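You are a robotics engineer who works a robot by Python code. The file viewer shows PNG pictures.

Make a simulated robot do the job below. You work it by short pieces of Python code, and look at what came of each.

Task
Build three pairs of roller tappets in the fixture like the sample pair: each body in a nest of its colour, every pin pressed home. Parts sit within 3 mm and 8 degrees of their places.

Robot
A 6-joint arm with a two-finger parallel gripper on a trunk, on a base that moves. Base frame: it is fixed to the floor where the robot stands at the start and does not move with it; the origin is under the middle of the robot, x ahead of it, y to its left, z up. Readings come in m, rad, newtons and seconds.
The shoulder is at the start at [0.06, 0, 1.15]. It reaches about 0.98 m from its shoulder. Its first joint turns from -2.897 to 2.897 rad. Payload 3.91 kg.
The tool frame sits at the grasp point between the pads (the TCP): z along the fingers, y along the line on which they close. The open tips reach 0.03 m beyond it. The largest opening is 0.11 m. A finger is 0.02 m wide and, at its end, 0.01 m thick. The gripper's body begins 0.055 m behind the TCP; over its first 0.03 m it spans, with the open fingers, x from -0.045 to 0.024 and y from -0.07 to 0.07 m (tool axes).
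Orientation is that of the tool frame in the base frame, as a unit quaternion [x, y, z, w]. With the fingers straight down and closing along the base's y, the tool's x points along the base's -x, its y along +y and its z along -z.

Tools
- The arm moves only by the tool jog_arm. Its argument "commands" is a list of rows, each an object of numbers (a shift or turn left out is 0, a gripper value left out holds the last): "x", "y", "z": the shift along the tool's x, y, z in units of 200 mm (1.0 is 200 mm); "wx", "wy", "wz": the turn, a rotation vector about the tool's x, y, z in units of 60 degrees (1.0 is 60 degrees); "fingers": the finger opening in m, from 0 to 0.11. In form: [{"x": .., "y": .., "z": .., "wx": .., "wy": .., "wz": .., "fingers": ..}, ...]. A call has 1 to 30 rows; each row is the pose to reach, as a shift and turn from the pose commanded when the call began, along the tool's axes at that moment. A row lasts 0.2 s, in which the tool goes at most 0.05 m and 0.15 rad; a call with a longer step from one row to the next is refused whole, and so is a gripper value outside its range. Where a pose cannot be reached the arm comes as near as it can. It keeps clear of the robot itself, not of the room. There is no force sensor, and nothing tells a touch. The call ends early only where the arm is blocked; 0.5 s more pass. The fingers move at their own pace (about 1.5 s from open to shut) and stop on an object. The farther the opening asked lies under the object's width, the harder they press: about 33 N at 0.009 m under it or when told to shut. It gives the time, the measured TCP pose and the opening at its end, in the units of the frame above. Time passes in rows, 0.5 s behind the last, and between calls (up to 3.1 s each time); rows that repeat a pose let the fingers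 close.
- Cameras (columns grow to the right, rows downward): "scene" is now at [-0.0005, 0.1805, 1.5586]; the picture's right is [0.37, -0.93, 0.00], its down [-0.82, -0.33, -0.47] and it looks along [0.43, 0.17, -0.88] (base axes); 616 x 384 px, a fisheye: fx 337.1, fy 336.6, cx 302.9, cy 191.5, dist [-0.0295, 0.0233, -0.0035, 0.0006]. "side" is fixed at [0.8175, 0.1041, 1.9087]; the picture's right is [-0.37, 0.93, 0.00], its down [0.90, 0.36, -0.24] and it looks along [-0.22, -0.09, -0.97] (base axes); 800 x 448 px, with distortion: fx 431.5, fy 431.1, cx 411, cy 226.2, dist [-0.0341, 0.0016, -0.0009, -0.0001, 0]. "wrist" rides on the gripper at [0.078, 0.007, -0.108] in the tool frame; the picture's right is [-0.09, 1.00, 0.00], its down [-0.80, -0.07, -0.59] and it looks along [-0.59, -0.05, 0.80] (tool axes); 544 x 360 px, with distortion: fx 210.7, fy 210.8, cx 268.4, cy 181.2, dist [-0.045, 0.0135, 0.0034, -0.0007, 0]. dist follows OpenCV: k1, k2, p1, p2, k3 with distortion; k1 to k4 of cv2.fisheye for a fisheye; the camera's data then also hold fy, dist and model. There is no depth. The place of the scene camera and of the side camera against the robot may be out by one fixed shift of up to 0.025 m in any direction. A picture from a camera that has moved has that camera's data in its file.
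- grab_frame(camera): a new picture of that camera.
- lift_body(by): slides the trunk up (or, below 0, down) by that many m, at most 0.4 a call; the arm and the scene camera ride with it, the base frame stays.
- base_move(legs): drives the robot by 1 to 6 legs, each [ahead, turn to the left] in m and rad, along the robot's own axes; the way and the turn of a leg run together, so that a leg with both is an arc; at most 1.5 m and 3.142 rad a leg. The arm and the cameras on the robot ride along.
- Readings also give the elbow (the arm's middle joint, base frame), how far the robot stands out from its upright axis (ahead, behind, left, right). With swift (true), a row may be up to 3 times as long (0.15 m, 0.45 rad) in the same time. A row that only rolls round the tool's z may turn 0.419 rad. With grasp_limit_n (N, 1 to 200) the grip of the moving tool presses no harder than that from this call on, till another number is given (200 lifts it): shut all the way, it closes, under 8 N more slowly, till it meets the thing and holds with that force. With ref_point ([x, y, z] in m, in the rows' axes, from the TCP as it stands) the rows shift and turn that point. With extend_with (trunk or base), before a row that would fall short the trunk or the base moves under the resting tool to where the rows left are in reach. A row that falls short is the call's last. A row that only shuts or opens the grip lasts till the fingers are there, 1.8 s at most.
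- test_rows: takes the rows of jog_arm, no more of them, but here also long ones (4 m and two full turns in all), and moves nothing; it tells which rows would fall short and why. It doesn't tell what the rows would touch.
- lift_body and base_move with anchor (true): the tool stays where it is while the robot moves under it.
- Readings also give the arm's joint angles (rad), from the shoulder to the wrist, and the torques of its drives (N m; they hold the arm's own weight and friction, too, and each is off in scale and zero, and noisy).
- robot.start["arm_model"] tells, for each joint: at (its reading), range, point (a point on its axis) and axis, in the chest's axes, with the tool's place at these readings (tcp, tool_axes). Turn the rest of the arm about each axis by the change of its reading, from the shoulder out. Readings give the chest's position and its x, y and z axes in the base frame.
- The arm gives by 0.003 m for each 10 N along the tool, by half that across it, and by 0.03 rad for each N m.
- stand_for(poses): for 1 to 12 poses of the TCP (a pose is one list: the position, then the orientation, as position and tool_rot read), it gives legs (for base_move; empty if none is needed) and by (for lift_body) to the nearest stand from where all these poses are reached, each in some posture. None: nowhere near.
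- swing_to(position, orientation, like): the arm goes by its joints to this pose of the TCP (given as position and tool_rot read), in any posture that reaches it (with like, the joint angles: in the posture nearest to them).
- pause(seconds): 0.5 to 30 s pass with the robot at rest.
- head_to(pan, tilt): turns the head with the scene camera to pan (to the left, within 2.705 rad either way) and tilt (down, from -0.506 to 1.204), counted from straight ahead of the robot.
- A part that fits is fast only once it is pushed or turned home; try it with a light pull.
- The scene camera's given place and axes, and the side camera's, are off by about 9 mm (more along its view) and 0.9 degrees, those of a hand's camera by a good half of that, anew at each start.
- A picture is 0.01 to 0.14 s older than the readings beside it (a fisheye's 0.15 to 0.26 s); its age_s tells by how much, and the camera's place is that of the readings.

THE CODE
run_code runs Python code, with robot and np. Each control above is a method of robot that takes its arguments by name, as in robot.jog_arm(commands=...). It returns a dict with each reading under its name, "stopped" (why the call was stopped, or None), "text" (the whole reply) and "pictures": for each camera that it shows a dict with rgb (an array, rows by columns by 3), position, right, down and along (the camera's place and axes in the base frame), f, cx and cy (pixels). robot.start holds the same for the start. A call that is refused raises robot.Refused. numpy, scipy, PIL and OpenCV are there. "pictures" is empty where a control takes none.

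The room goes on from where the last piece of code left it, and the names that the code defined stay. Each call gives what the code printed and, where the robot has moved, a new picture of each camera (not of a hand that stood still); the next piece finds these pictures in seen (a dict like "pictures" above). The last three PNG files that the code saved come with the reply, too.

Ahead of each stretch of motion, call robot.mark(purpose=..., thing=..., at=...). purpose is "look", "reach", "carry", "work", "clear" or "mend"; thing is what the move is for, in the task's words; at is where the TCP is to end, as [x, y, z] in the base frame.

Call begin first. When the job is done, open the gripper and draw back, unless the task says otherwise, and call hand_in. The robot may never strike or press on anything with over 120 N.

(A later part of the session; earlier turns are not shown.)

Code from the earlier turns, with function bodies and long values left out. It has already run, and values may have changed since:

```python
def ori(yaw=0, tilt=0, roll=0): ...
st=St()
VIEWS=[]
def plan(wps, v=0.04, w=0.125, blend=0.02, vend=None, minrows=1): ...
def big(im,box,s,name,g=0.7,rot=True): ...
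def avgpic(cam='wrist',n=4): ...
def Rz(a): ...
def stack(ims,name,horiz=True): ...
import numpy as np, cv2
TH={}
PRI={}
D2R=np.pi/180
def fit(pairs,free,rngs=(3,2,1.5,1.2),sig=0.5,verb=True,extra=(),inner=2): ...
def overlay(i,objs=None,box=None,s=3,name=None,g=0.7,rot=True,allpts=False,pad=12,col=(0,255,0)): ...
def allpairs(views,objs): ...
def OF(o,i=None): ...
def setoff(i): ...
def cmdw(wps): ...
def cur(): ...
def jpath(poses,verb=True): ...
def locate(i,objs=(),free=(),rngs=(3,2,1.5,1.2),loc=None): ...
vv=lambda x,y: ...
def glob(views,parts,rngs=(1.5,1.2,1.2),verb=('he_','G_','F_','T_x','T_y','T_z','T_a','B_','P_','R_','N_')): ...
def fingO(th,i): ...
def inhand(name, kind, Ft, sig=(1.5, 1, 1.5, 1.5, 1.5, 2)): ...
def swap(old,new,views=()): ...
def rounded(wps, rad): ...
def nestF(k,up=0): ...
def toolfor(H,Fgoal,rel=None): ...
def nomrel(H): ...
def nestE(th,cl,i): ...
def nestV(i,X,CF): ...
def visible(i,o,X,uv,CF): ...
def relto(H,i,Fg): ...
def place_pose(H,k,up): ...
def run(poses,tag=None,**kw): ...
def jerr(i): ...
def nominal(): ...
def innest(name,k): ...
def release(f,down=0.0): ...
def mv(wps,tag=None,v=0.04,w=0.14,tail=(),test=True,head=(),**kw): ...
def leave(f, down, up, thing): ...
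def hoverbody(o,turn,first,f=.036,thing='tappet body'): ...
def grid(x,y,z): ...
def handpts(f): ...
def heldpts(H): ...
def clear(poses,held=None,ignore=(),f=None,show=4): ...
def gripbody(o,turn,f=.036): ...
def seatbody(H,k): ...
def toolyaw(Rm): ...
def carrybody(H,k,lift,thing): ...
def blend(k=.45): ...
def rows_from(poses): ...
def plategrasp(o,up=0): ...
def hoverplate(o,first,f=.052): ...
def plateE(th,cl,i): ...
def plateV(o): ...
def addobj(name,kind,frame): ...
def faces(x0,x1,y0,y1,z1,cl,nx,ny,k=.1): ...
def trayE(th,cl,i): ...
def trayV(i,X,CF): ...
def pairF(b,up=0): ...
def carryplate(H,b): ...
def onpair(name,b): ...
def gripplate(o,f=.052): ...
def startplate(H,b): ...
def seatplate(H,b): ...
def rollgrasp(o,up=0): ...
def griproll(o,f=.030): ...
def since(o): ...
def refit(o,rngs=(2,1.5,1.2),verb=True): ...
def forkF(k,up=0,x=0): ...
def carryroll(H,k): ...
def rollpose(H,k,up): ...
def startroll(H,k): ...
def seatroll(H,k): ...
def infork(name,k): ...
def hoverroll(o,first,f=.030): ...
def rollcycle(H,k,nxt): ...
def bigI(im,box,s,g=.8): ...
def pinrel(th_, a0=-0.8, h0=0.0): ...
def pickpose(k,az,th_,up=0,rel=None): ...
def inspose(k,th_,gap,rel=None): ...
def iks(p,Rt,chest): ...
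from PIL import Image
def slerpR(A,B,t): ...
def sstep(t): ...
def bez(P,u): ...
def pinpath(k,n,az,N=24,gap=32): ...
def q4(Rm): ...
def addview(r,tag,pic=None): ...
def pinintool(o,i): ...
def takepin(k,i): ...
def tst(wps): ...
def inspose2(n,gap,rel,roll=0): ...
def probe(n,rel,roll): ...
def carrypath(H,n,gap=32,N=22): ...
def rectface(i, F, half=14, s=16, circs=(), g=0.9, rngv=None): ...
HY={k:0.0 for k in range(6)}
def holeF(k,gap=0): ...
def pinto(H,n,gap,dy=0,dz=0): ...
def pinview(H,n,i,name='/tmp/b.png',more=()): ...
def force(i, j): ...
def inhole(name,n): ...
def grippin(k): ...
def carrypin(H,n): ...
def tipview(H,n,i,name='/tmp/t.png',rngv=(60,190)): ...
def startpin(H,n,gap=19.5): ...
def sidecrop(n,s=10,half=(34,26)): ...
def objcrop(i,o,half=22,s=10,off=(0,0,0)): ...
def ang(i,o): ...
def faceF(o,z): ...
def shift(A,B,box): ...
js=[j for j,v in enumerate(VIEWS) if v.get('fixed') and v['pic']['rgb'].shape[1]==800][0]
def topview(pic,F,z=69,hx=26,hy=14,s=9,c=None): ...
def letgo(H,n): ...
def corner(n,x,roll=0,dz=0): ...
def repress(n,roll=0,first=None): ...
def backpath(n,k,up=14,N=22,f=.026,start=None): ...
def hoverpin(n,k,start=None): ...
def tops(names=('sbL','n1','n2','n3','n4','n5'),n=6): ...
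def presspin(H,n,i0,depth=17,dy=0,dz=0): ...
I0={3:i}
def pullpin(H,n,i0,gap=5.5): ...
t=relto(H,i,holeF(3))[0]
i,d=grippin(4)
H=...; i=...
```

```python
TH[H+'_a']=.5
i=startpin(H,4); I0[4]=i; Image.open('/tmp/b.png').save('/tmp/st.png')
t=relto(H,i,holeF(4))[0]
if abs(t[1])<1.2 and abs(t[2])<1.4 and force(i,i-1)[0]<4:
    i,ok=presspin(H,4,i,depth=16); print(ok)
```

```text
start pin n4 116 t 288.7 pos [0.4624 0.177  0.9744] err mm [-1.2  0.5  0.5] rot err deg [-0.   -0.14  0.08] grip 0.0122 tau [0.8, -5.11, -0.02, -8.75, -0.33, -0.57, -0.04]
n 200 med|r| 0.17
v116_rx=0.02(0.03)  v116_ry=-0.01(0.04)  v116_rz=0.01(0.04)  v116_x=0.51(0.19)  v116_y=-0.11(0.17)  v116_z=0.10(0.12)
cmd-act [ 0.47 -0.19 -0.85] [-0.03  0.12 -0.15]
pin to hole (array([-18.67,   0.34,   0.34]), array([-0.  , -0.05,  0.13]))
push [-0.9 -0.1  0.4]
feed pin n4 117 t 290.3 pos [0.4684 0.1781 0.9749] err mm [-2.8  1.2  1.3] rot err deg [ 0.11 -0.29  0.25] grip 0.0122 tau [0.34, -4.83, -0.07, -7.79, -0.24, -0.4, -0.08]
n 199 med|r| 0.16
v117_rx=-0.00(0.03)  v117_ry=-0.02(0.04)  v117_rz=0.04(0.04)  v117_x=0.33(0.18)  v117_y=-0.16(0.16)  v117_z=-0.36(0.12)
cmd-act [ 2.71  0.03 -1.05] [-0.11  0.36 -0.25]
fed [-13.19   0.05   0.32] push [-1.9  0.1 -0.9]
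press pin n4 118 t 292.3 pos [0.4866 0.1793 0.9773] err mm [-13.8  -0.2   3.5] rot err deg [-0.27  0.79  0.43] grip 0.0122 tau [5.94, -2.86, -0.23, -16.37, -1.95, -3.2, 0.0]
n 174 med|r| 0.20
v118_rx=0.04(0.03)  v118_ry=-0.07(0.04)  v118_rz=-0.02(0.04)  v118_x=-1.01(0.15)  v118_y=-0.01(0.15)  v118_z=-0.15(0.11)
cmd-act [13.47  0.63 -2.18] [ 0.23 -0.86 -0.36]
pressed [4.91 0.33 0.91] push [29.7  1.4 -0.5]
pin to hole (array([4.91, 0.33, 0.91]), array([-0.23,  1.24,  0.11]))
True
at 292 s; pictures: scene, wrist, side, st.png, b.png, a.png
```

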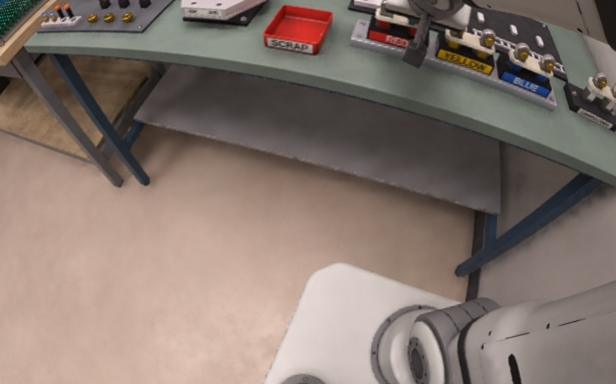

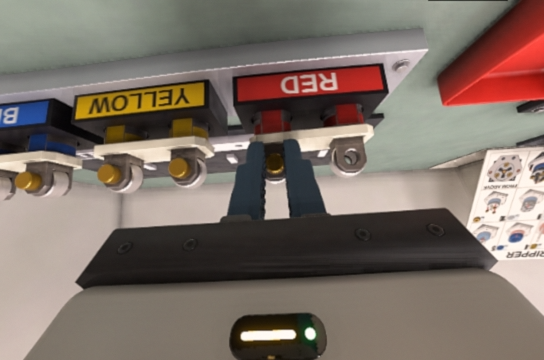

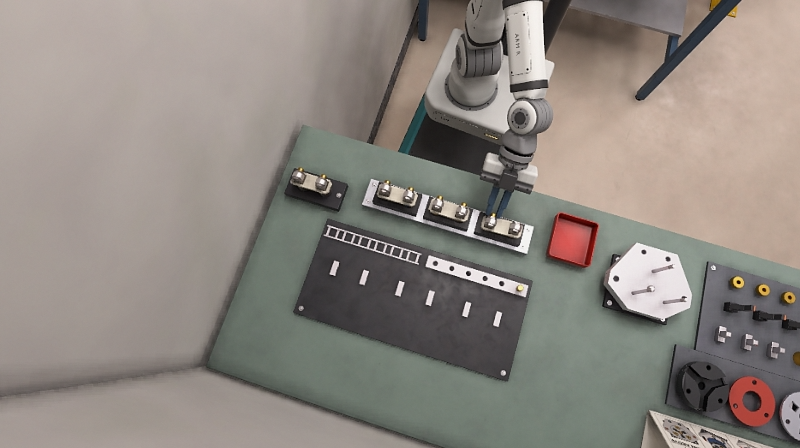

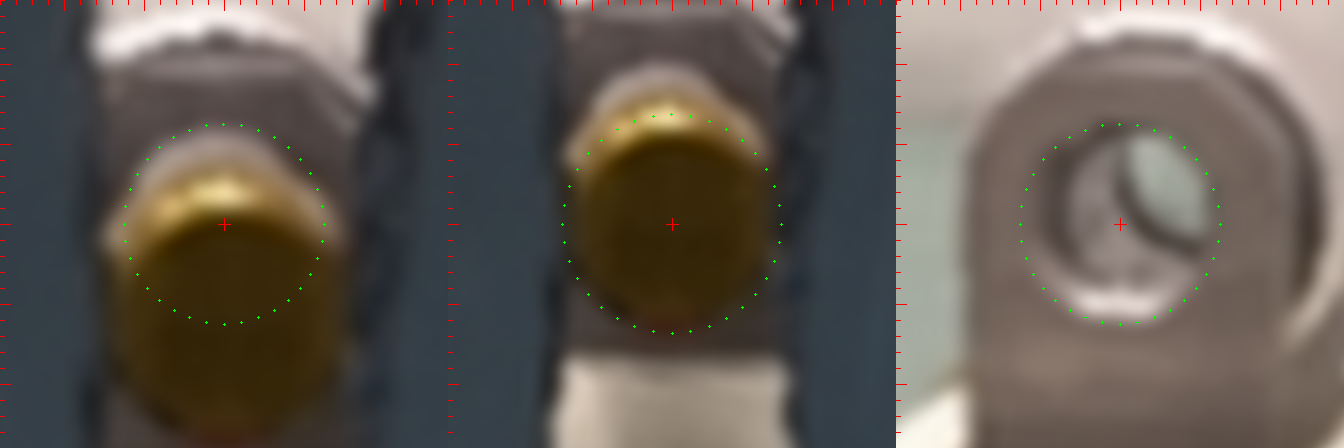

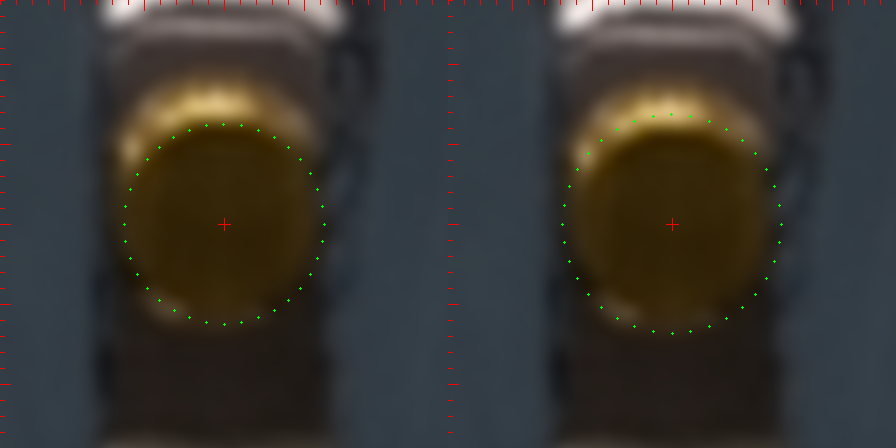

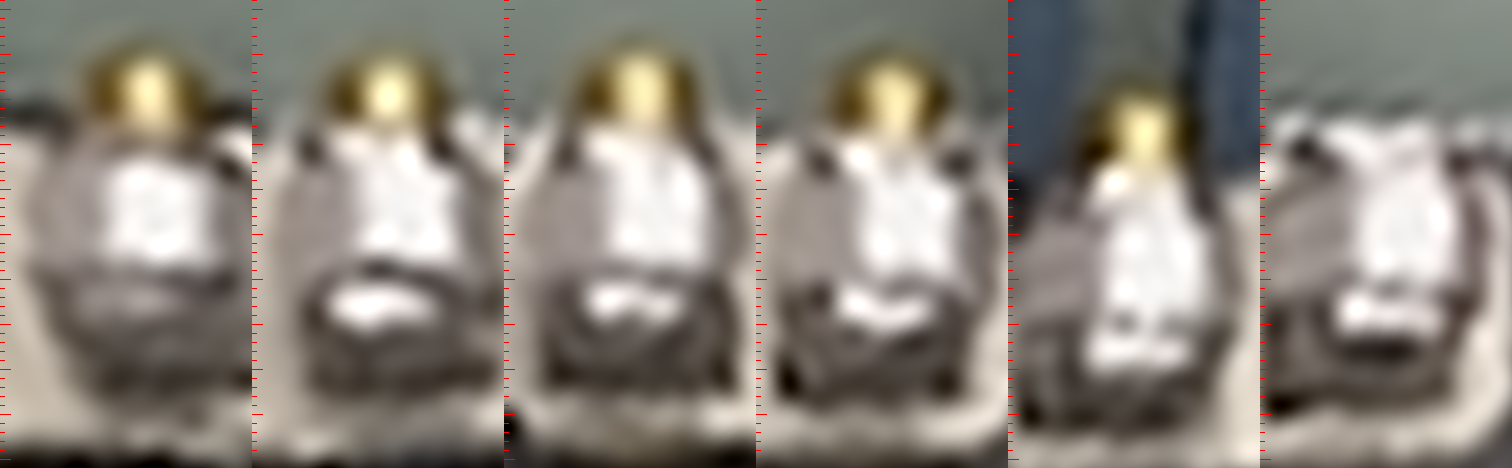

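```python
j=letgo(H,4)
REL=pinrel(45,-1.45,0); HY[5]=-.1
i=hoverpin(4,5)
assert abs(TH['pi5_x'])<.8 and abs(TH['pi5_y'])<.8
i,d=grippin(5)
if abs(st.last['grip_width']-.0124)<.0007 and .3<d[2]<2.5 and abs(d[1])<1.8:
    H=takepin(5,i); i=carrypin(H,5); stack(tipview(H,5,i)+[sidecrop(5,8)],'/tmp/t.png'); stack(tops(n=3),'/tmp/a.png')
```

```text
let go n4 119 t 293.8 pos [0.4812 0.1797 0.9749] err mm [-2.8  0.9  1.1] rot err deg [-0.09 -0.18 -0.09] grip 0.0243 tau [0.65, -5.9, 0.08, -8.68, -0.19, -0.51, -0.16]
n 174 med|r| 0.19
v119_rx=0.03(0.03)  v119_ry=-0.02(0.04)  v119_rz=0.02(0.04)  v119_x=0.16(0.16)  v119_y=-0.06(0.16)  v119_z=-0.33(0.11)
cmd-act [ 2.43 -0.87  0.04] [ 0.04  0.13 -0.02]
rows 20 ik err 0.0000 end [-0.24  0.55  0.    1.36  0.83  1.23  1.43] max step [0.03 0.06 0.   0.09 0.19 0.1  0.08]
clear 17 [(('hand', 'pi5'), (8.3, 16)), (('hand', 'n4'), (23.2, 0)), (('hand', 'u4'), (23.8, 0)), (('hand', 'w4'), (26.0, 0))]
hover pi5 120 t 298.6 pos [0.6339 0.2854 0.953 ] err mm [-0.5 -0.9  0.4] rot err deg [-0.04 -0.03  0.16] grip 0.0262 tau [1.01, -20.85, 0.13, -8.72, 0.71, 0.03, 0.0]
n 102 med|r| 0.12
v120_rx=-0.01(0.06)  v120_ry=0.01(0.05)  v120_rz=0.01(0.03)  v120_x=-0.39(0.11)  v120_y=0.11(0.09)  v120_z=-0.13(0.19)
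cmd-act [ 0.79  1.18 -0.15] [ 0.09  0.02 -0.18]
n 36 med|r| 0.30
pi5_x=-0.05(0.12)  pi5_y=0.19(0.15)  pi5_z=0.01(0.10)
grip pi5 121 t 300.2 pos [0.632  0.2885 0.9397] err mm [-2.3  1.7  0.9] rot err deg [-0.11  0.16  0.13] grip 0.0126 tau [0.58, -19.8, 0.1, -8.36, 0.72, -0.02, -0.08]
n 79 med|r| 0.15
v121_rx=-0.02(0.06)  v121_ry=-0.00(0.05)  v121_rz=-0.02(0.03)  v121_x=0.37(0.18)  v121_y=-0.54(0.08)  v121_z=-0.17(0.20)
cmd-act [ 1.32 -0.26 -0.24] [ 0.1  -0.15 -0.03]
corner U minus head underside [0.04 1.52 1.43]
Hpi5 rel [-12.08   0.    29.94] nominal [-11.03   0.    31.03]
rows 20 ik err 0.0000 end [-0.74 -0.14  0.    2.21 -0.88  0.59  1.29] max step [0.05 0.06 0.   0.09 0.19 0.07 0.08]
clear 18 [(('held', 'n5'), (8.0, 17)), (('held', 'q2'), (10.7, 17)), (('held', 'tray'), (13.2, 0)), (('held', 'w5'), (13.4, 17))]
front n5 122 t 304.8 pos [0.4454 0.2329 0.971 ] err mm [-0.3  1.4 -1.2] rot err deg [-0.01 -0.22 -0.18] grip 0.0126 tau [0.58, -7.18, 0.0, -8.52, -0.32, -0.4, -0.11]
n 194 med|r| 0.23
v122_rx=0.03(0.03)  v122_ry=-0.06(0.04)  v122_rz=0.04(0.05)  v122_x=0.11(0.23)  v122_y=0.17(0.18)  v122_z=-0.23(0.14)
cmd-act [ 0.43 -0.81  1.8 ] [-0.02  0.23  0.12]
pin to hole (array([-31.45,   1.41,  -2.18]), array([ 0.  , -0.23, -0.12]))
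at 307 s; pictures: scene, wrist, side, o.png, t.png, a.png
```

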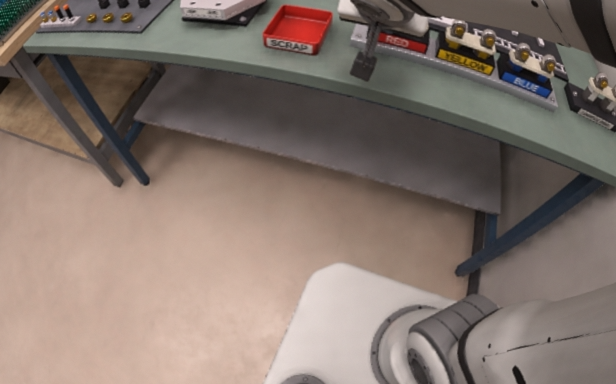

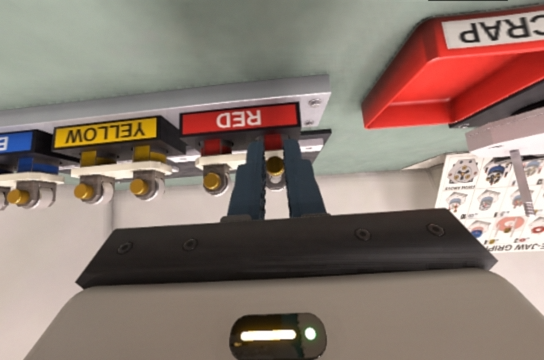

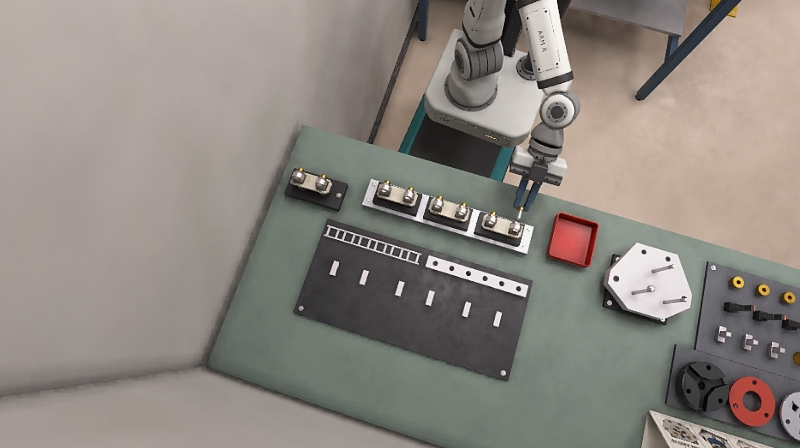

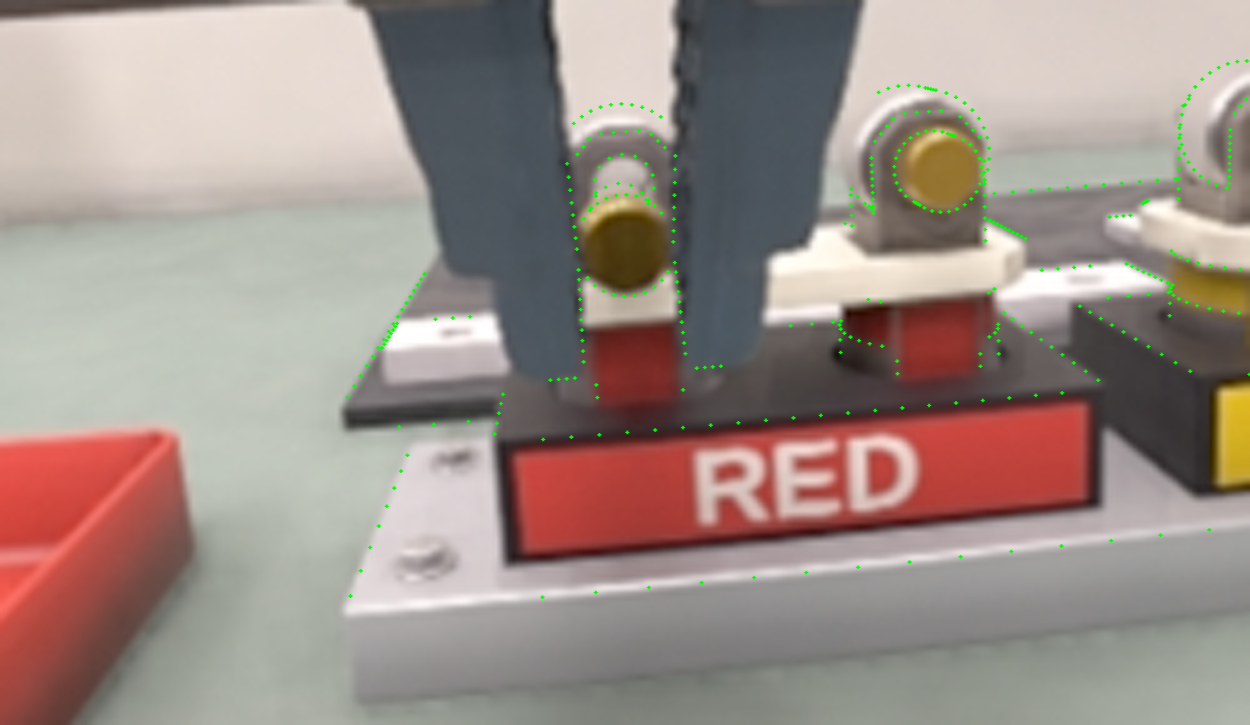

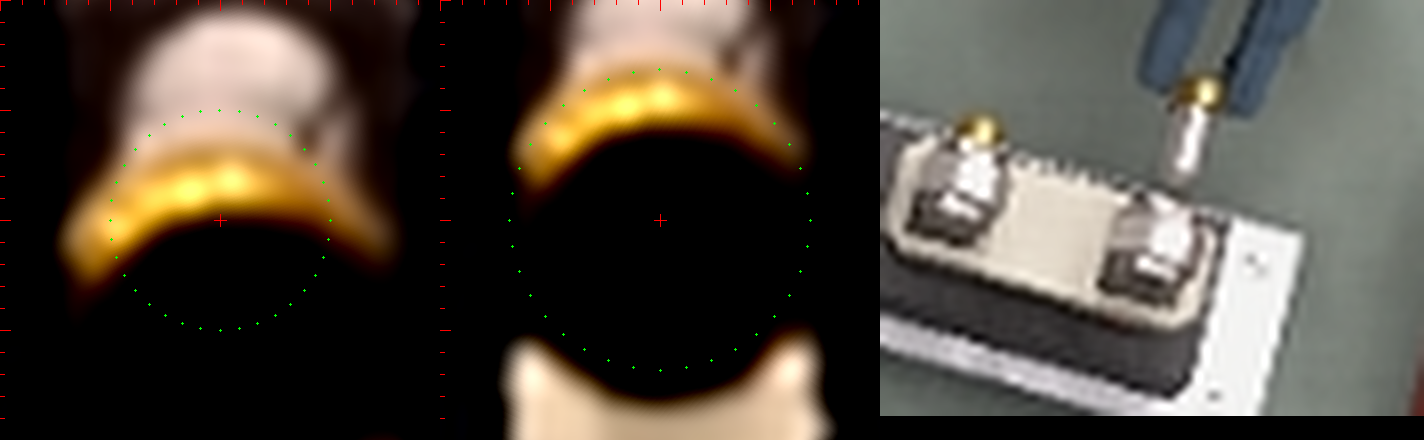

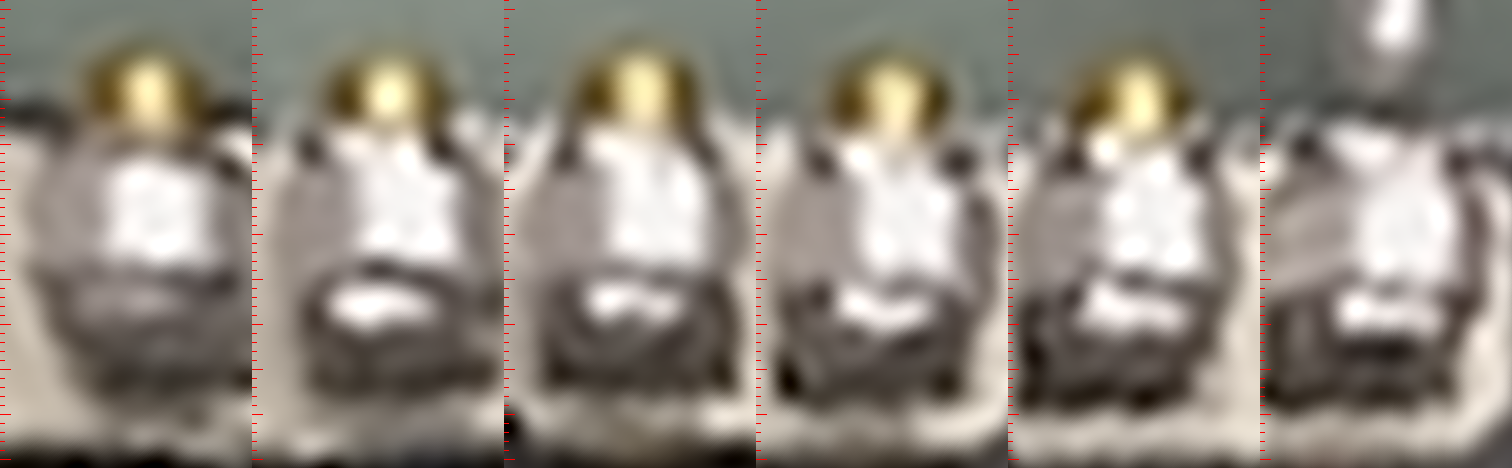

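```python
TH[H+'_a']=.5
st.dp[2]+=.0006
i=startpin(H,5,gap=20); I0[5]=i; Image.open('/tmp/b.png').save('/tmp/st.png')
t=relto(H,i,holeF(5))[0]
if abs(t[1])<1.2 and abs(t[2])<1.4 and force(i,i-1)[0]<4:
    i,ok=presspin(H,5,i,depth=16); print(ok)
```

```text
start pin n5 123 t 307.9 pos [0.4551 0.2322 0.972 ] err mm [-2.5  0.2 -1.4] rot err deg [ 0.04 -0.19  0.15] grip 0.0126 tau [0.66, -7.16, -0.01, -8.7, -0.46, -0.51, -0.05]
n 188 med|r| 0.22
v123_rx=0.03(0.03)  v123_ry=-0.08(0.04)  v123_rz=0.06(0.05)  v123_x=0.60(0.21)  v123_y=0.23(0.17)  v123_z=0.27(0.14)
cmd-act [ 2.05 -0.3   0.89] [-0.04  0.32 -0.33]
pin to hole (array([-21.18,   0.45,  -0.14]), array([ 0.01, -0.2 ,  0.39]))
push [ 1.   0.3 -0. ]
feed pin n5 124 t 309.6 pos [0.4658 0.2336 0.9729] err mm [-2.   1.  -0.7] rot err deg [-0.11 -0.03  0.34] grip 0.0126 tau [1.65, -6.17, 0.3, -8.64, -0.5, -0.37, -0.08]
n 193 med|r| 0.19
v124_rx=0.01(0.03)  v124_ry=-0.07(0.04)  v124_rz=0.03(0.04)  v124_x=-0.12(0.18)  v124_y=-0.23(0.16)  v124_z=-0.17(0.14)
cmd-act [2.56 0.17 0.33] [ 0.12  0.11 -0.29]
fed [-11.6   -0.47   0.45] push [ 2.9 -0.6 -1.5]
press pin n5 125 t 312.9 pos [0.4807 0.2339 0.9738] err mm [-14.5  -1.6   0.3] rot err deg [-0.46  0.79  0.11] grip 0.0126 tau [6.51, -5.42, 0.29, -15.96, -2.45, -2.5, 0.0]
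n 184 med|r| 0.20
v125_rx=0.02(0.03)  v125_ry=-0.11(0.04)  v125_rz=0.05(0.04)  v125_x=-0.01(0.17)  v125_y=0.36(0.14)  v125_z=0.72(0.14)
cmd-act [13.35  1.07 -1.36] [ 0.43 -0.75 -0.11]
pressed [ 4.98 -0.09  1.64] push [28.3  2.7  0.1]
pin to hole (array([ 4.98, -0.09,  1.64]), array([-0.24,  0.88, -0.18]))
True
at 316 s; pictures: scene, wrist, side, st.png, b.png, a.png
```

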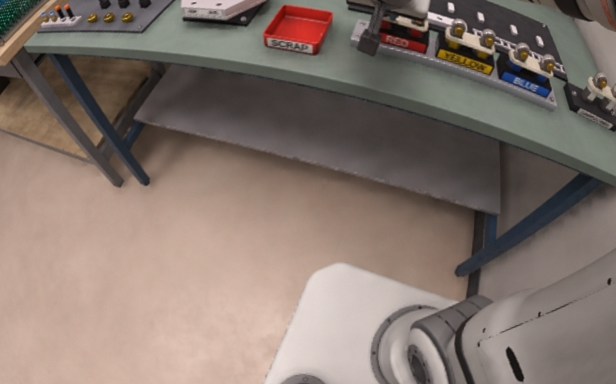

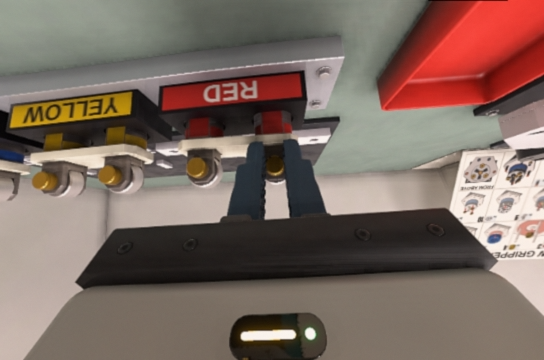

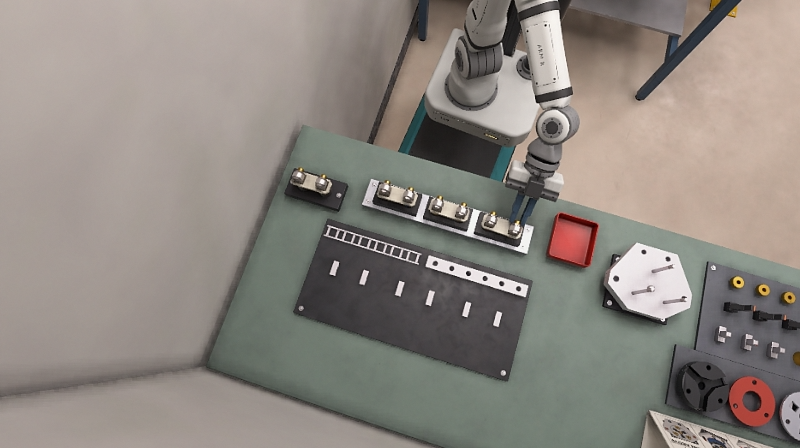

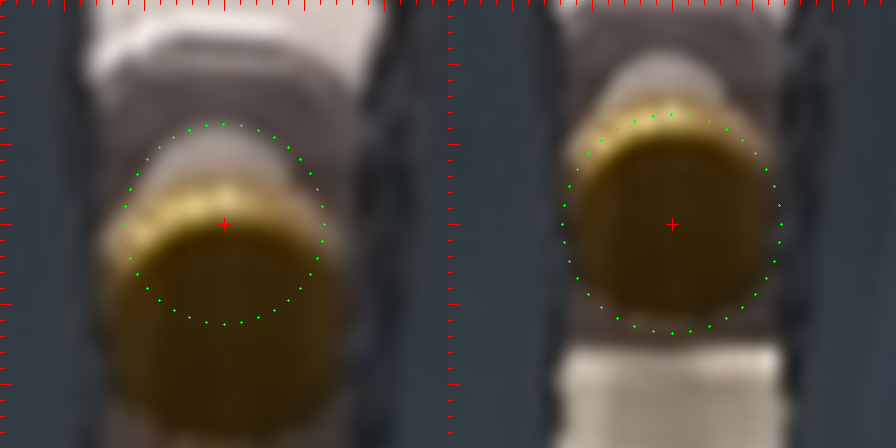

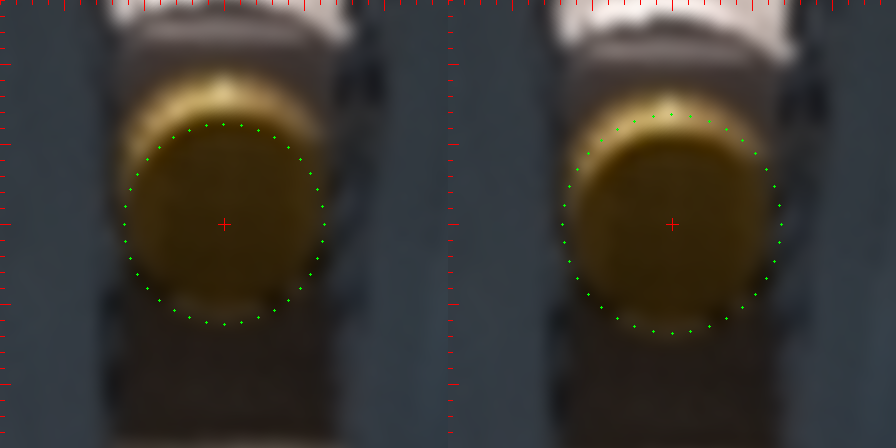

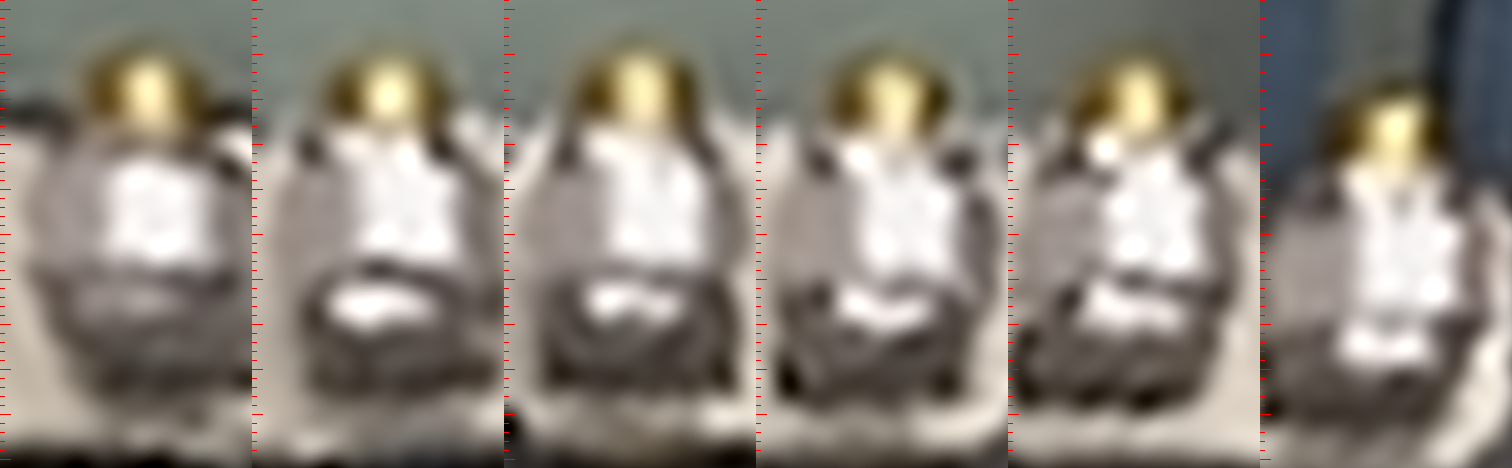

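```python
j=letgo(H,5)
Rc,pc=cur(); ax=holeF(5)[0][:,0]
pe=pc-ax*.035+[0,-.03,.125]; Re=ori(5,27)
w=rounded([(pc-ax*.022+[0,0,.008],Rc,.024,.016),(pe,Re,.06)],[.012])
pl=plan(cmdw(w),.04,.14); jpath(pl); clear(pl,show=4)
robot.mark(purpose='clear',thing='pin',at=pe.tolist())
mv(w,'end'); i=len(VIEWS)-1; VIEWS[i]['pic']=avgpic(n=8); locate(i)
stack(tops(('sbL','n0','n1','n2','n3','n4','n5')),'/tmp/a.png')
big(VIEWS[i]['pic']['rgb'],(0,40,400,230),4,'/tmp/b.png',g=.8)
overlay(i,box=(0,40,400,230),s=4,name='/tmp/o.png')
```

```text
let go n5 126 t 317.6 pos [0.4783 0.2339 0.9713] err mm [-0.7 -0.7 -0.8] rot err deg [ 0.08 -0.22  0.11] grip 0.0244 tau [0.49, -7.27, 0.13, -8.8, -0.24, -0.35, -0.15]
n 187 med|r| 0.18
v126_rx=0.01(0.03)  v126_ry=-0.04(0.04)  v126_rz=-0.01(0.04)  v126_x=0.05(0.18)  v126_y=-0.07(0.14)  v126_z=0.03(0.13)
cmd-act [ 1.64  1.22 -0.  ] [-0.06  0.31  0.06]
rows 6 ik err 0.0000 end [-0.59 -0.15  0.    1.77 -0.25  1.11  0.57] max step [0.04 0.04 0.   0.13 0.24 0.17 0.27]
clear 6 [(('hand', 'n5'), (3.4, 0)), (('hand', 'u5'), (6.1, 0)), (('hand', 'q2'), (7.2, 0)), (('hand', 'w5'), (8.8, 0))]
end 127 t 320.5 pos [0.4455 0.2009 1.095 ] err mm [ 1.3 -0.7 -2.1] rot err deg [0.07 0.02 0.09] grip 0.0603 tau [-0.02, -6.51, 0.01, -8.45, -0.2, -0.69, -0.08]
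n 400 med|r| 0.20
v127_rx=-0.01(0.03)  v127_ry=0.02(0.04)  v127_rz=0.04(0.03)  v127_x=-0.04(0.16)  v127_y=0.17(0.19)  v127_z=0.19(0.21)
cmd-act [0.08 1.43 1.32] [-0.11 -0.   -0.09]
at 320 s; pictures: scene, wrist, side, a.png, b.png, o.png
```

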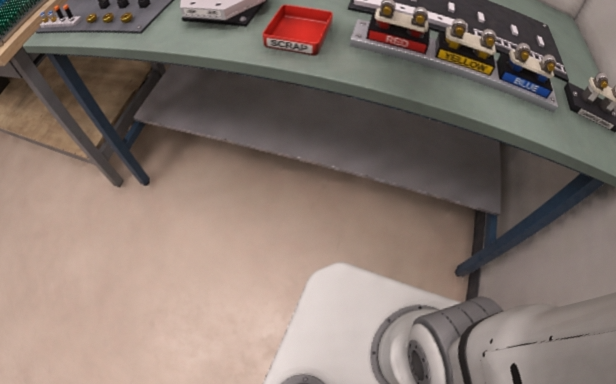

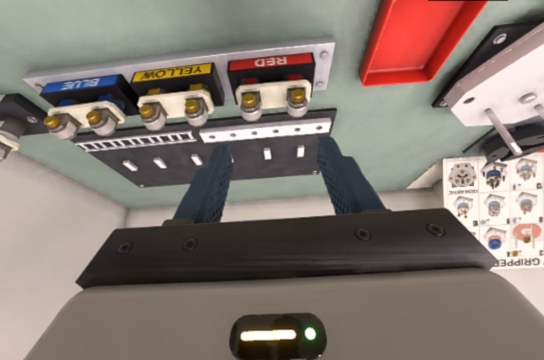

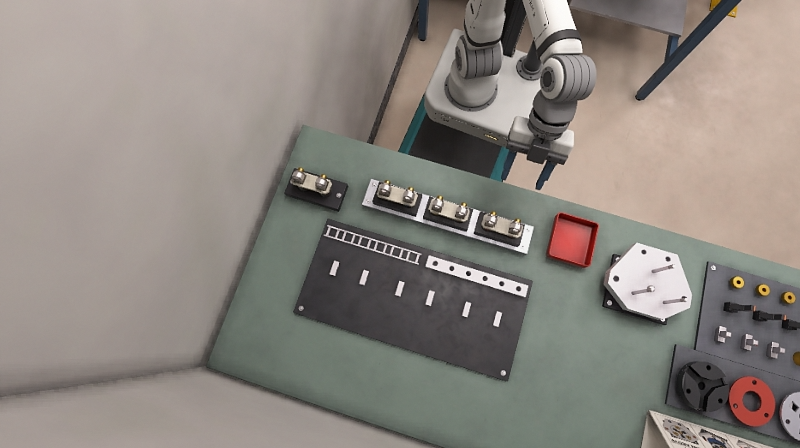

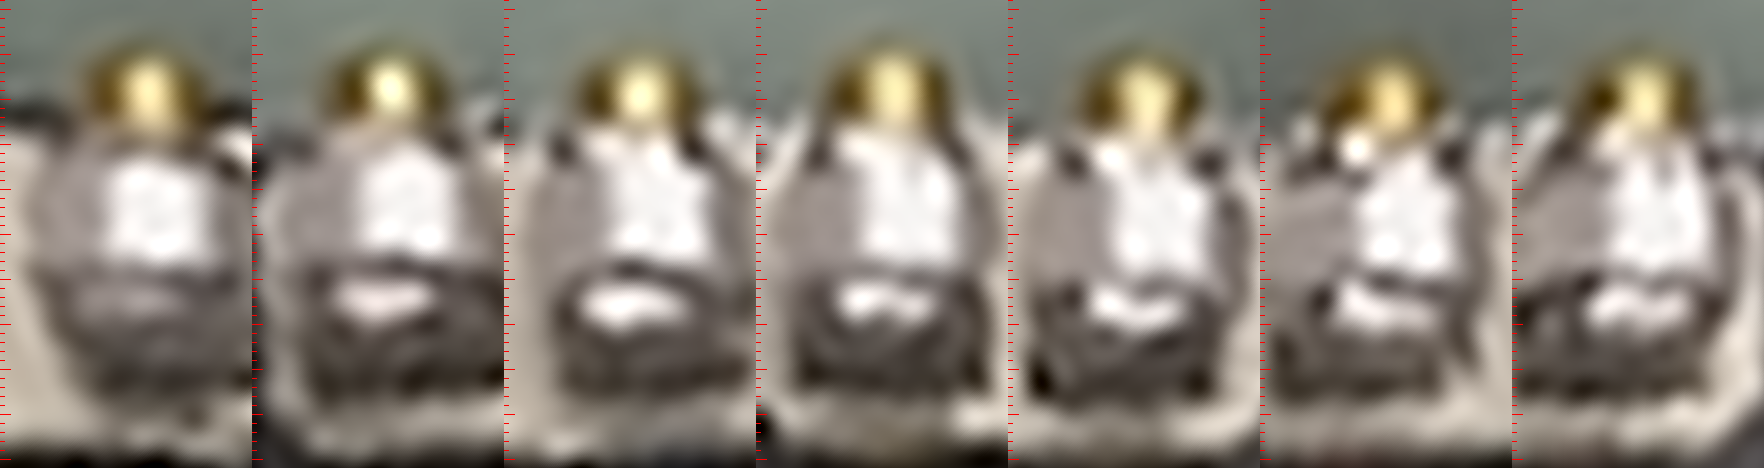

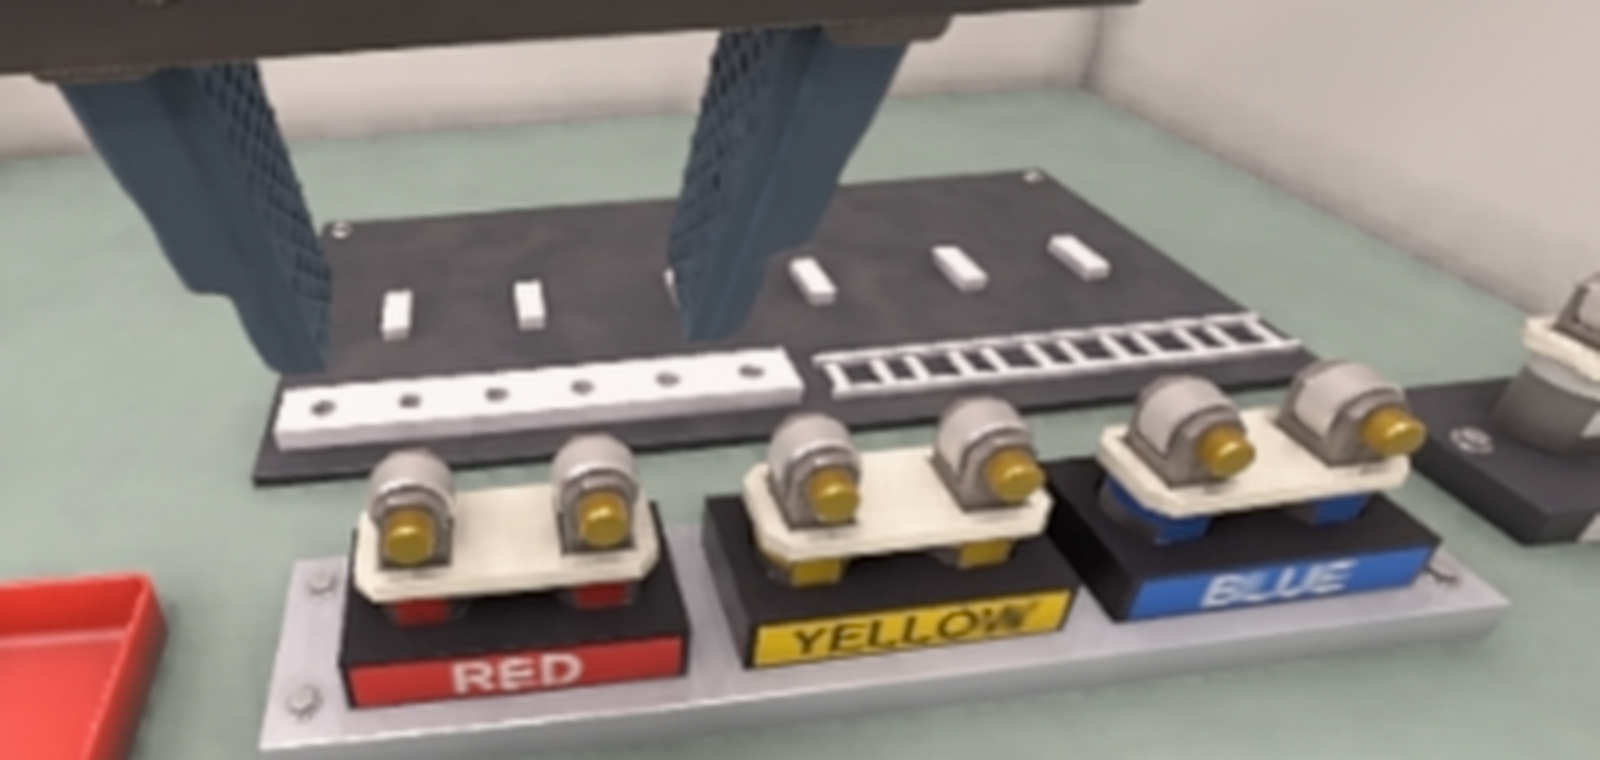

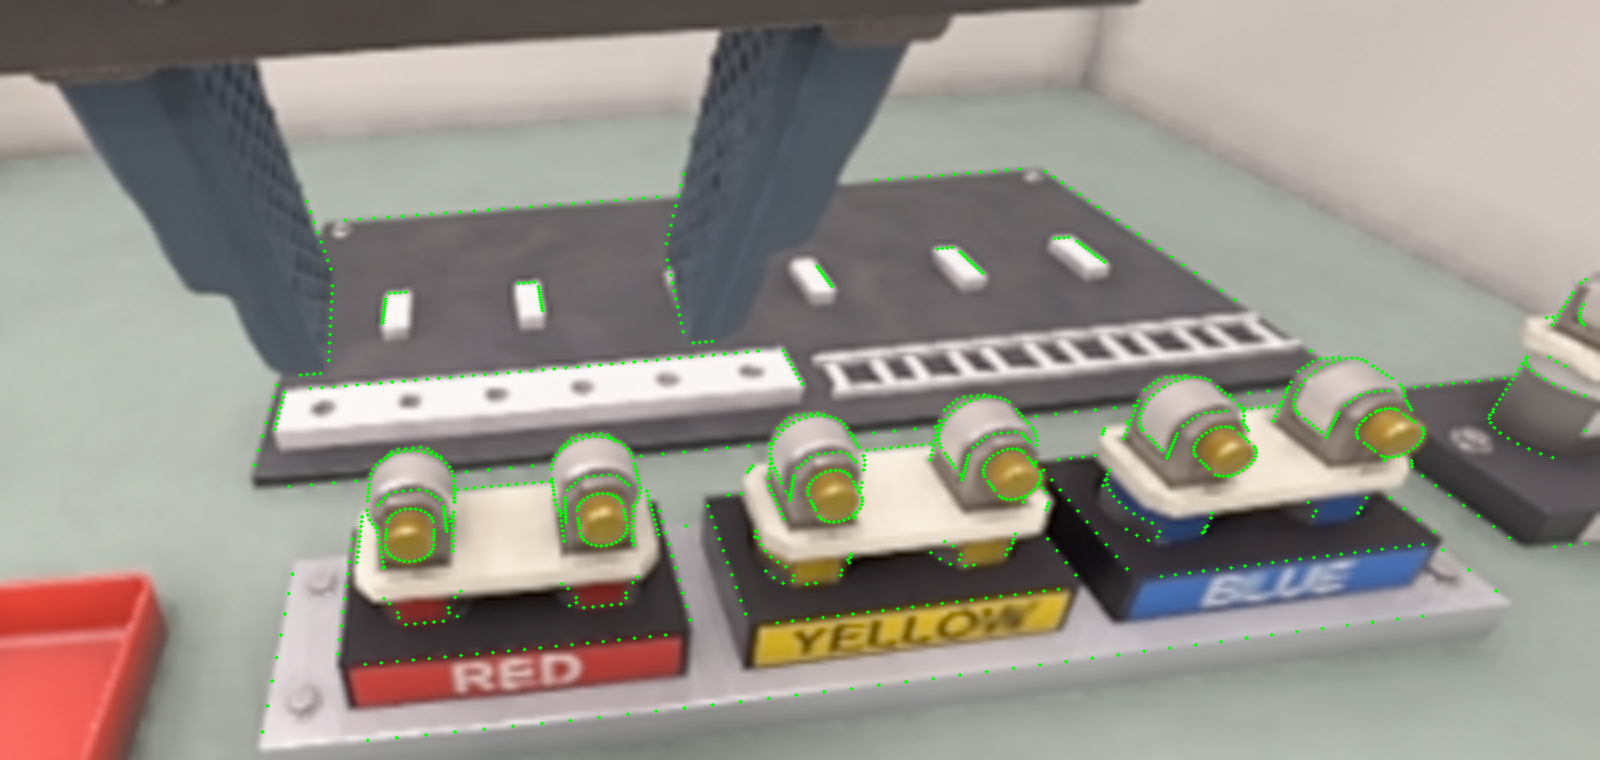

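```python
vs={0:[127,115,116],1:[127,115,116,117,118,119],2:[127,115,116,117,118,119,122,123],3:[127,122,123,124,125,126],4:[127,122,123,126],5:[127,126]}
for n in range(6):
    fit(allpairs(vs[n],['n%d'%n,'u%d'%n]),['n%d_*'%n,'u%d_*'%n],rngs=(2,1.5,1.2))
for k in range(3): fit(allpairs([127],['q%d'%k]),['q%d_*'%k],rngs=(2,1.5,1.2))
a=np.asarray(VIEWS[js]['pic']['rgb'],np.float32); b=avgpic('side',4)['rgb']
Image.fromarray(np.clip(np.vstack([a[100:448,240:800],b[100:448,240:800]]),0,255).astype(np.uint8)).resize((1120,1392),Image.BICUBIC).save('/tmp/cmp.png')
```

```text
n 237 med|r| 0.36
n0_a=-5.38(0.54)  n0_rx=0.15(0.33)  n0_ry=0.52(0.30)  n0_x=0.08(0.33)  n0_y=-0.42(0.40)  n0_z=0.41(0.16)  u0_x=-0.81(0.31)  u0_y=-0.22(0.34)  u0_z=0.10(0.19)
n 590 med|r| 0.24
n1_a=-0.18(0.38)  n1_rx=0.16(0.28)  n1_ry=-0.20(0.25)  n1_x=0.34(0.28)  n1_y=0.10(0.33)  n1_z=0.31(0.10)  u1_x=-0.13(0.26)  u1_y=0.16(0.30)  u1_z=0.12(0.12)
n 664 med|r| 0.28
n2_a=-0.87(0.33)  n2_rx=0.13(0.26)  n2_ry=-0.16(0.28)  n2_x=0.25(0.30)  n2_y=0.25(0.28)  n2_z=0.03(0.11)  u2_x=-0.01(0.28)  u2_y=-0.11(0.24)  u2_z=0.76(0.12)
n 553 med|r| 0.24
n3_a=-0.80(0.41)  n3_rx=0.02(0.25)  n3_ry=-0.26(0.30)  n3_x=0.28(0.31)  n3_y=0.19(0.25)  n3_z=0.26(0.12)  u3_x=-0.16(0.32)  u3_y=0.13(0.25)  u3_z=0.56(0.12)
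n 286 med|r| 0.27
n4_a=-0.37(0.71)  n4_rx=-0.06(0.28)  n4_ry=-0.36(0.35)  n4_x=-0.26(0.38)  n4_y=0.37(0.27)  n4_z=0.58(0.14)  u4_x=0.13(0.38)  u4_y=-0.23(0.20)  u4_z=0.27(0.17)
n 137 med|r| 0.19
n5_a=0.48(0.95)  n5_rx=-0.13(0.31)  n5_ry=-0.29(0.36)  n5_x=-0.40(0.40)  n5_y=0.24(0.27)  n5_z=0.57(0.19)  u5_x=0.37(0.44)  u5_y=-0.15(0.21)  u5_z=0.08(0.29)
n 13 med|r| 0.07
q0_a=0.62(0.55)  q0_rx=0.29(0.89)  q0_ry=-0.22(1.44)  q0_x=0.08(0.60)  q0_y=0.00(0.75)  q0_z=-0.79(0.71)
n 26 med|r| 0.05
q1_a=-0.40(0.66)  q1_rx=-0.71(0.59)  q1_ry=-0.08(1.17)  q1_x=-0.64(0.68)  q1_y=0.13(0.46)  q1_z=-0.56(0.73)
n 50 med|r| 0.15
q2_a=0.13(0.77)  q2_rx=0.04(1.05)  q2_ry=0.04(1.44)  q2_x=-0.19(0.60)  q2_y=0.52(0.14)  q2_z=-1.02(0.56)
at 320 s; pictures: cmp.png
```

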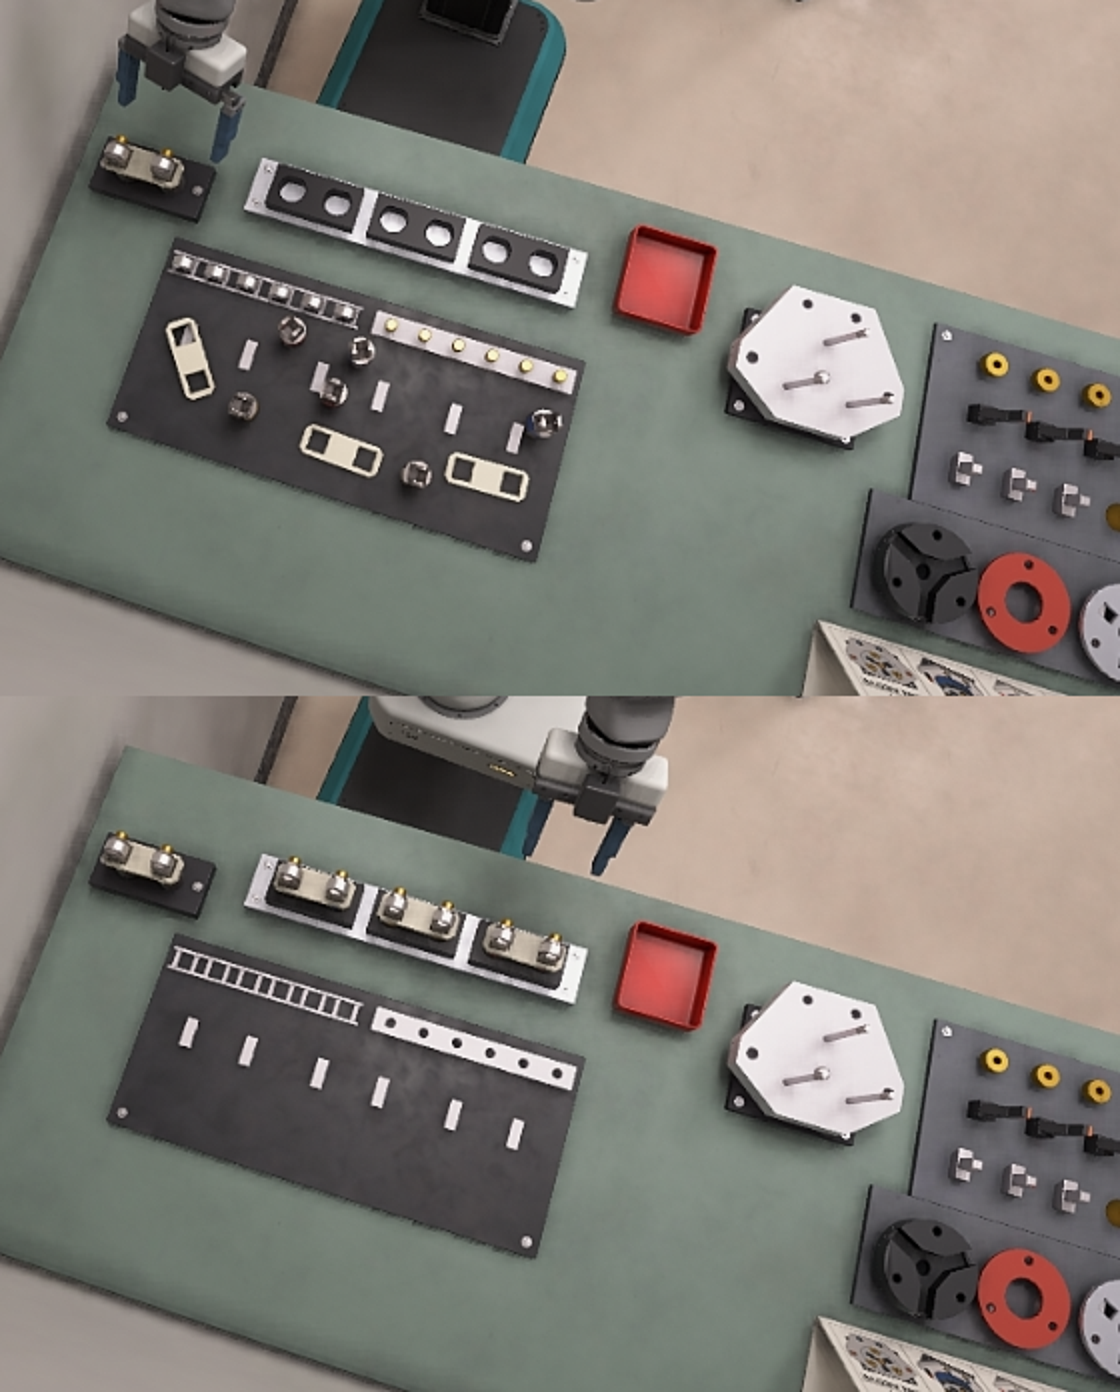

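```python
print(PRI['n0_a'],PRI['u0_x'])
PRI['n0_a']=(0,10) if isinstance(PRI['n0_a'],tuple) else [0,10]
for v in ([106,107,108,109,110,111,112],[115,116,117,127],[106,107,108,109,110,111,112,115,116,117,127]):
    for rep in range(2): fit(allpairs(v,['n0','u0']),['n0_*','u0_*'],rngs=(2,1.5,1.2),verb=rep==1)
overlay(109,box=(15,120,155,215),s=9,name='/tmp/o.png')
big(VIEWS[109]['pic']['rgb'],(15,120,155,215),9,'/tmp/b.png',g=.7)
sp=avgpic('side',8)
def sq(n):
    F=OF('n%d'%n); return Rz(TH['F_a']*D2R),F[1]
stack([topview(sp,sq(n),hx=28,hy=22,s=10)[0] for n in(0,1,2)],'/tmp/a.png')
```

```text
(0.0, 2.0) (0.0, 1.5)
n 567 med|r| 0.32
n0_a=-5.94(0.34)  n0_rx=0.10(0.28)  n0_ry=0.31(0.30)  n0_x=0.37(0.30)  n0_y=-0.41(0.35)  n0_z=0.49(0.10)  u0_x=-1.18(0.35)  u0_y=-0.21(0.34)  u0_z=0.02(0.13)
n 275 med|r| 0.31
n0_a=-6.31(0.46)  n0_rx=0.12(0.33)  n0_ry=0.46(0.30)  n0_x=-0.01(0.33)  n0_y=-0.40(0.40)  n0_z=0.45(0.14)  u0_x=-0.77(0.31)  u0_y=-0.29(0.33)  u0_z=0.16(0.18)
n 846 med|r| 0.32
n0_a=-6.10(0.28)  n0_rx=0.05(0.26)  n0_ry=0.40(0.26)  n0_x=0.02(0.27)  n0_y=-0.27(0.31)  n0_z=0.41(0.08)  u0_x=-0.83(0.29)  u0_y=-0.48(0.29)  u0_z=0.10(0.11)
at 320 s; pictures: o.png, b.png, a.png
```

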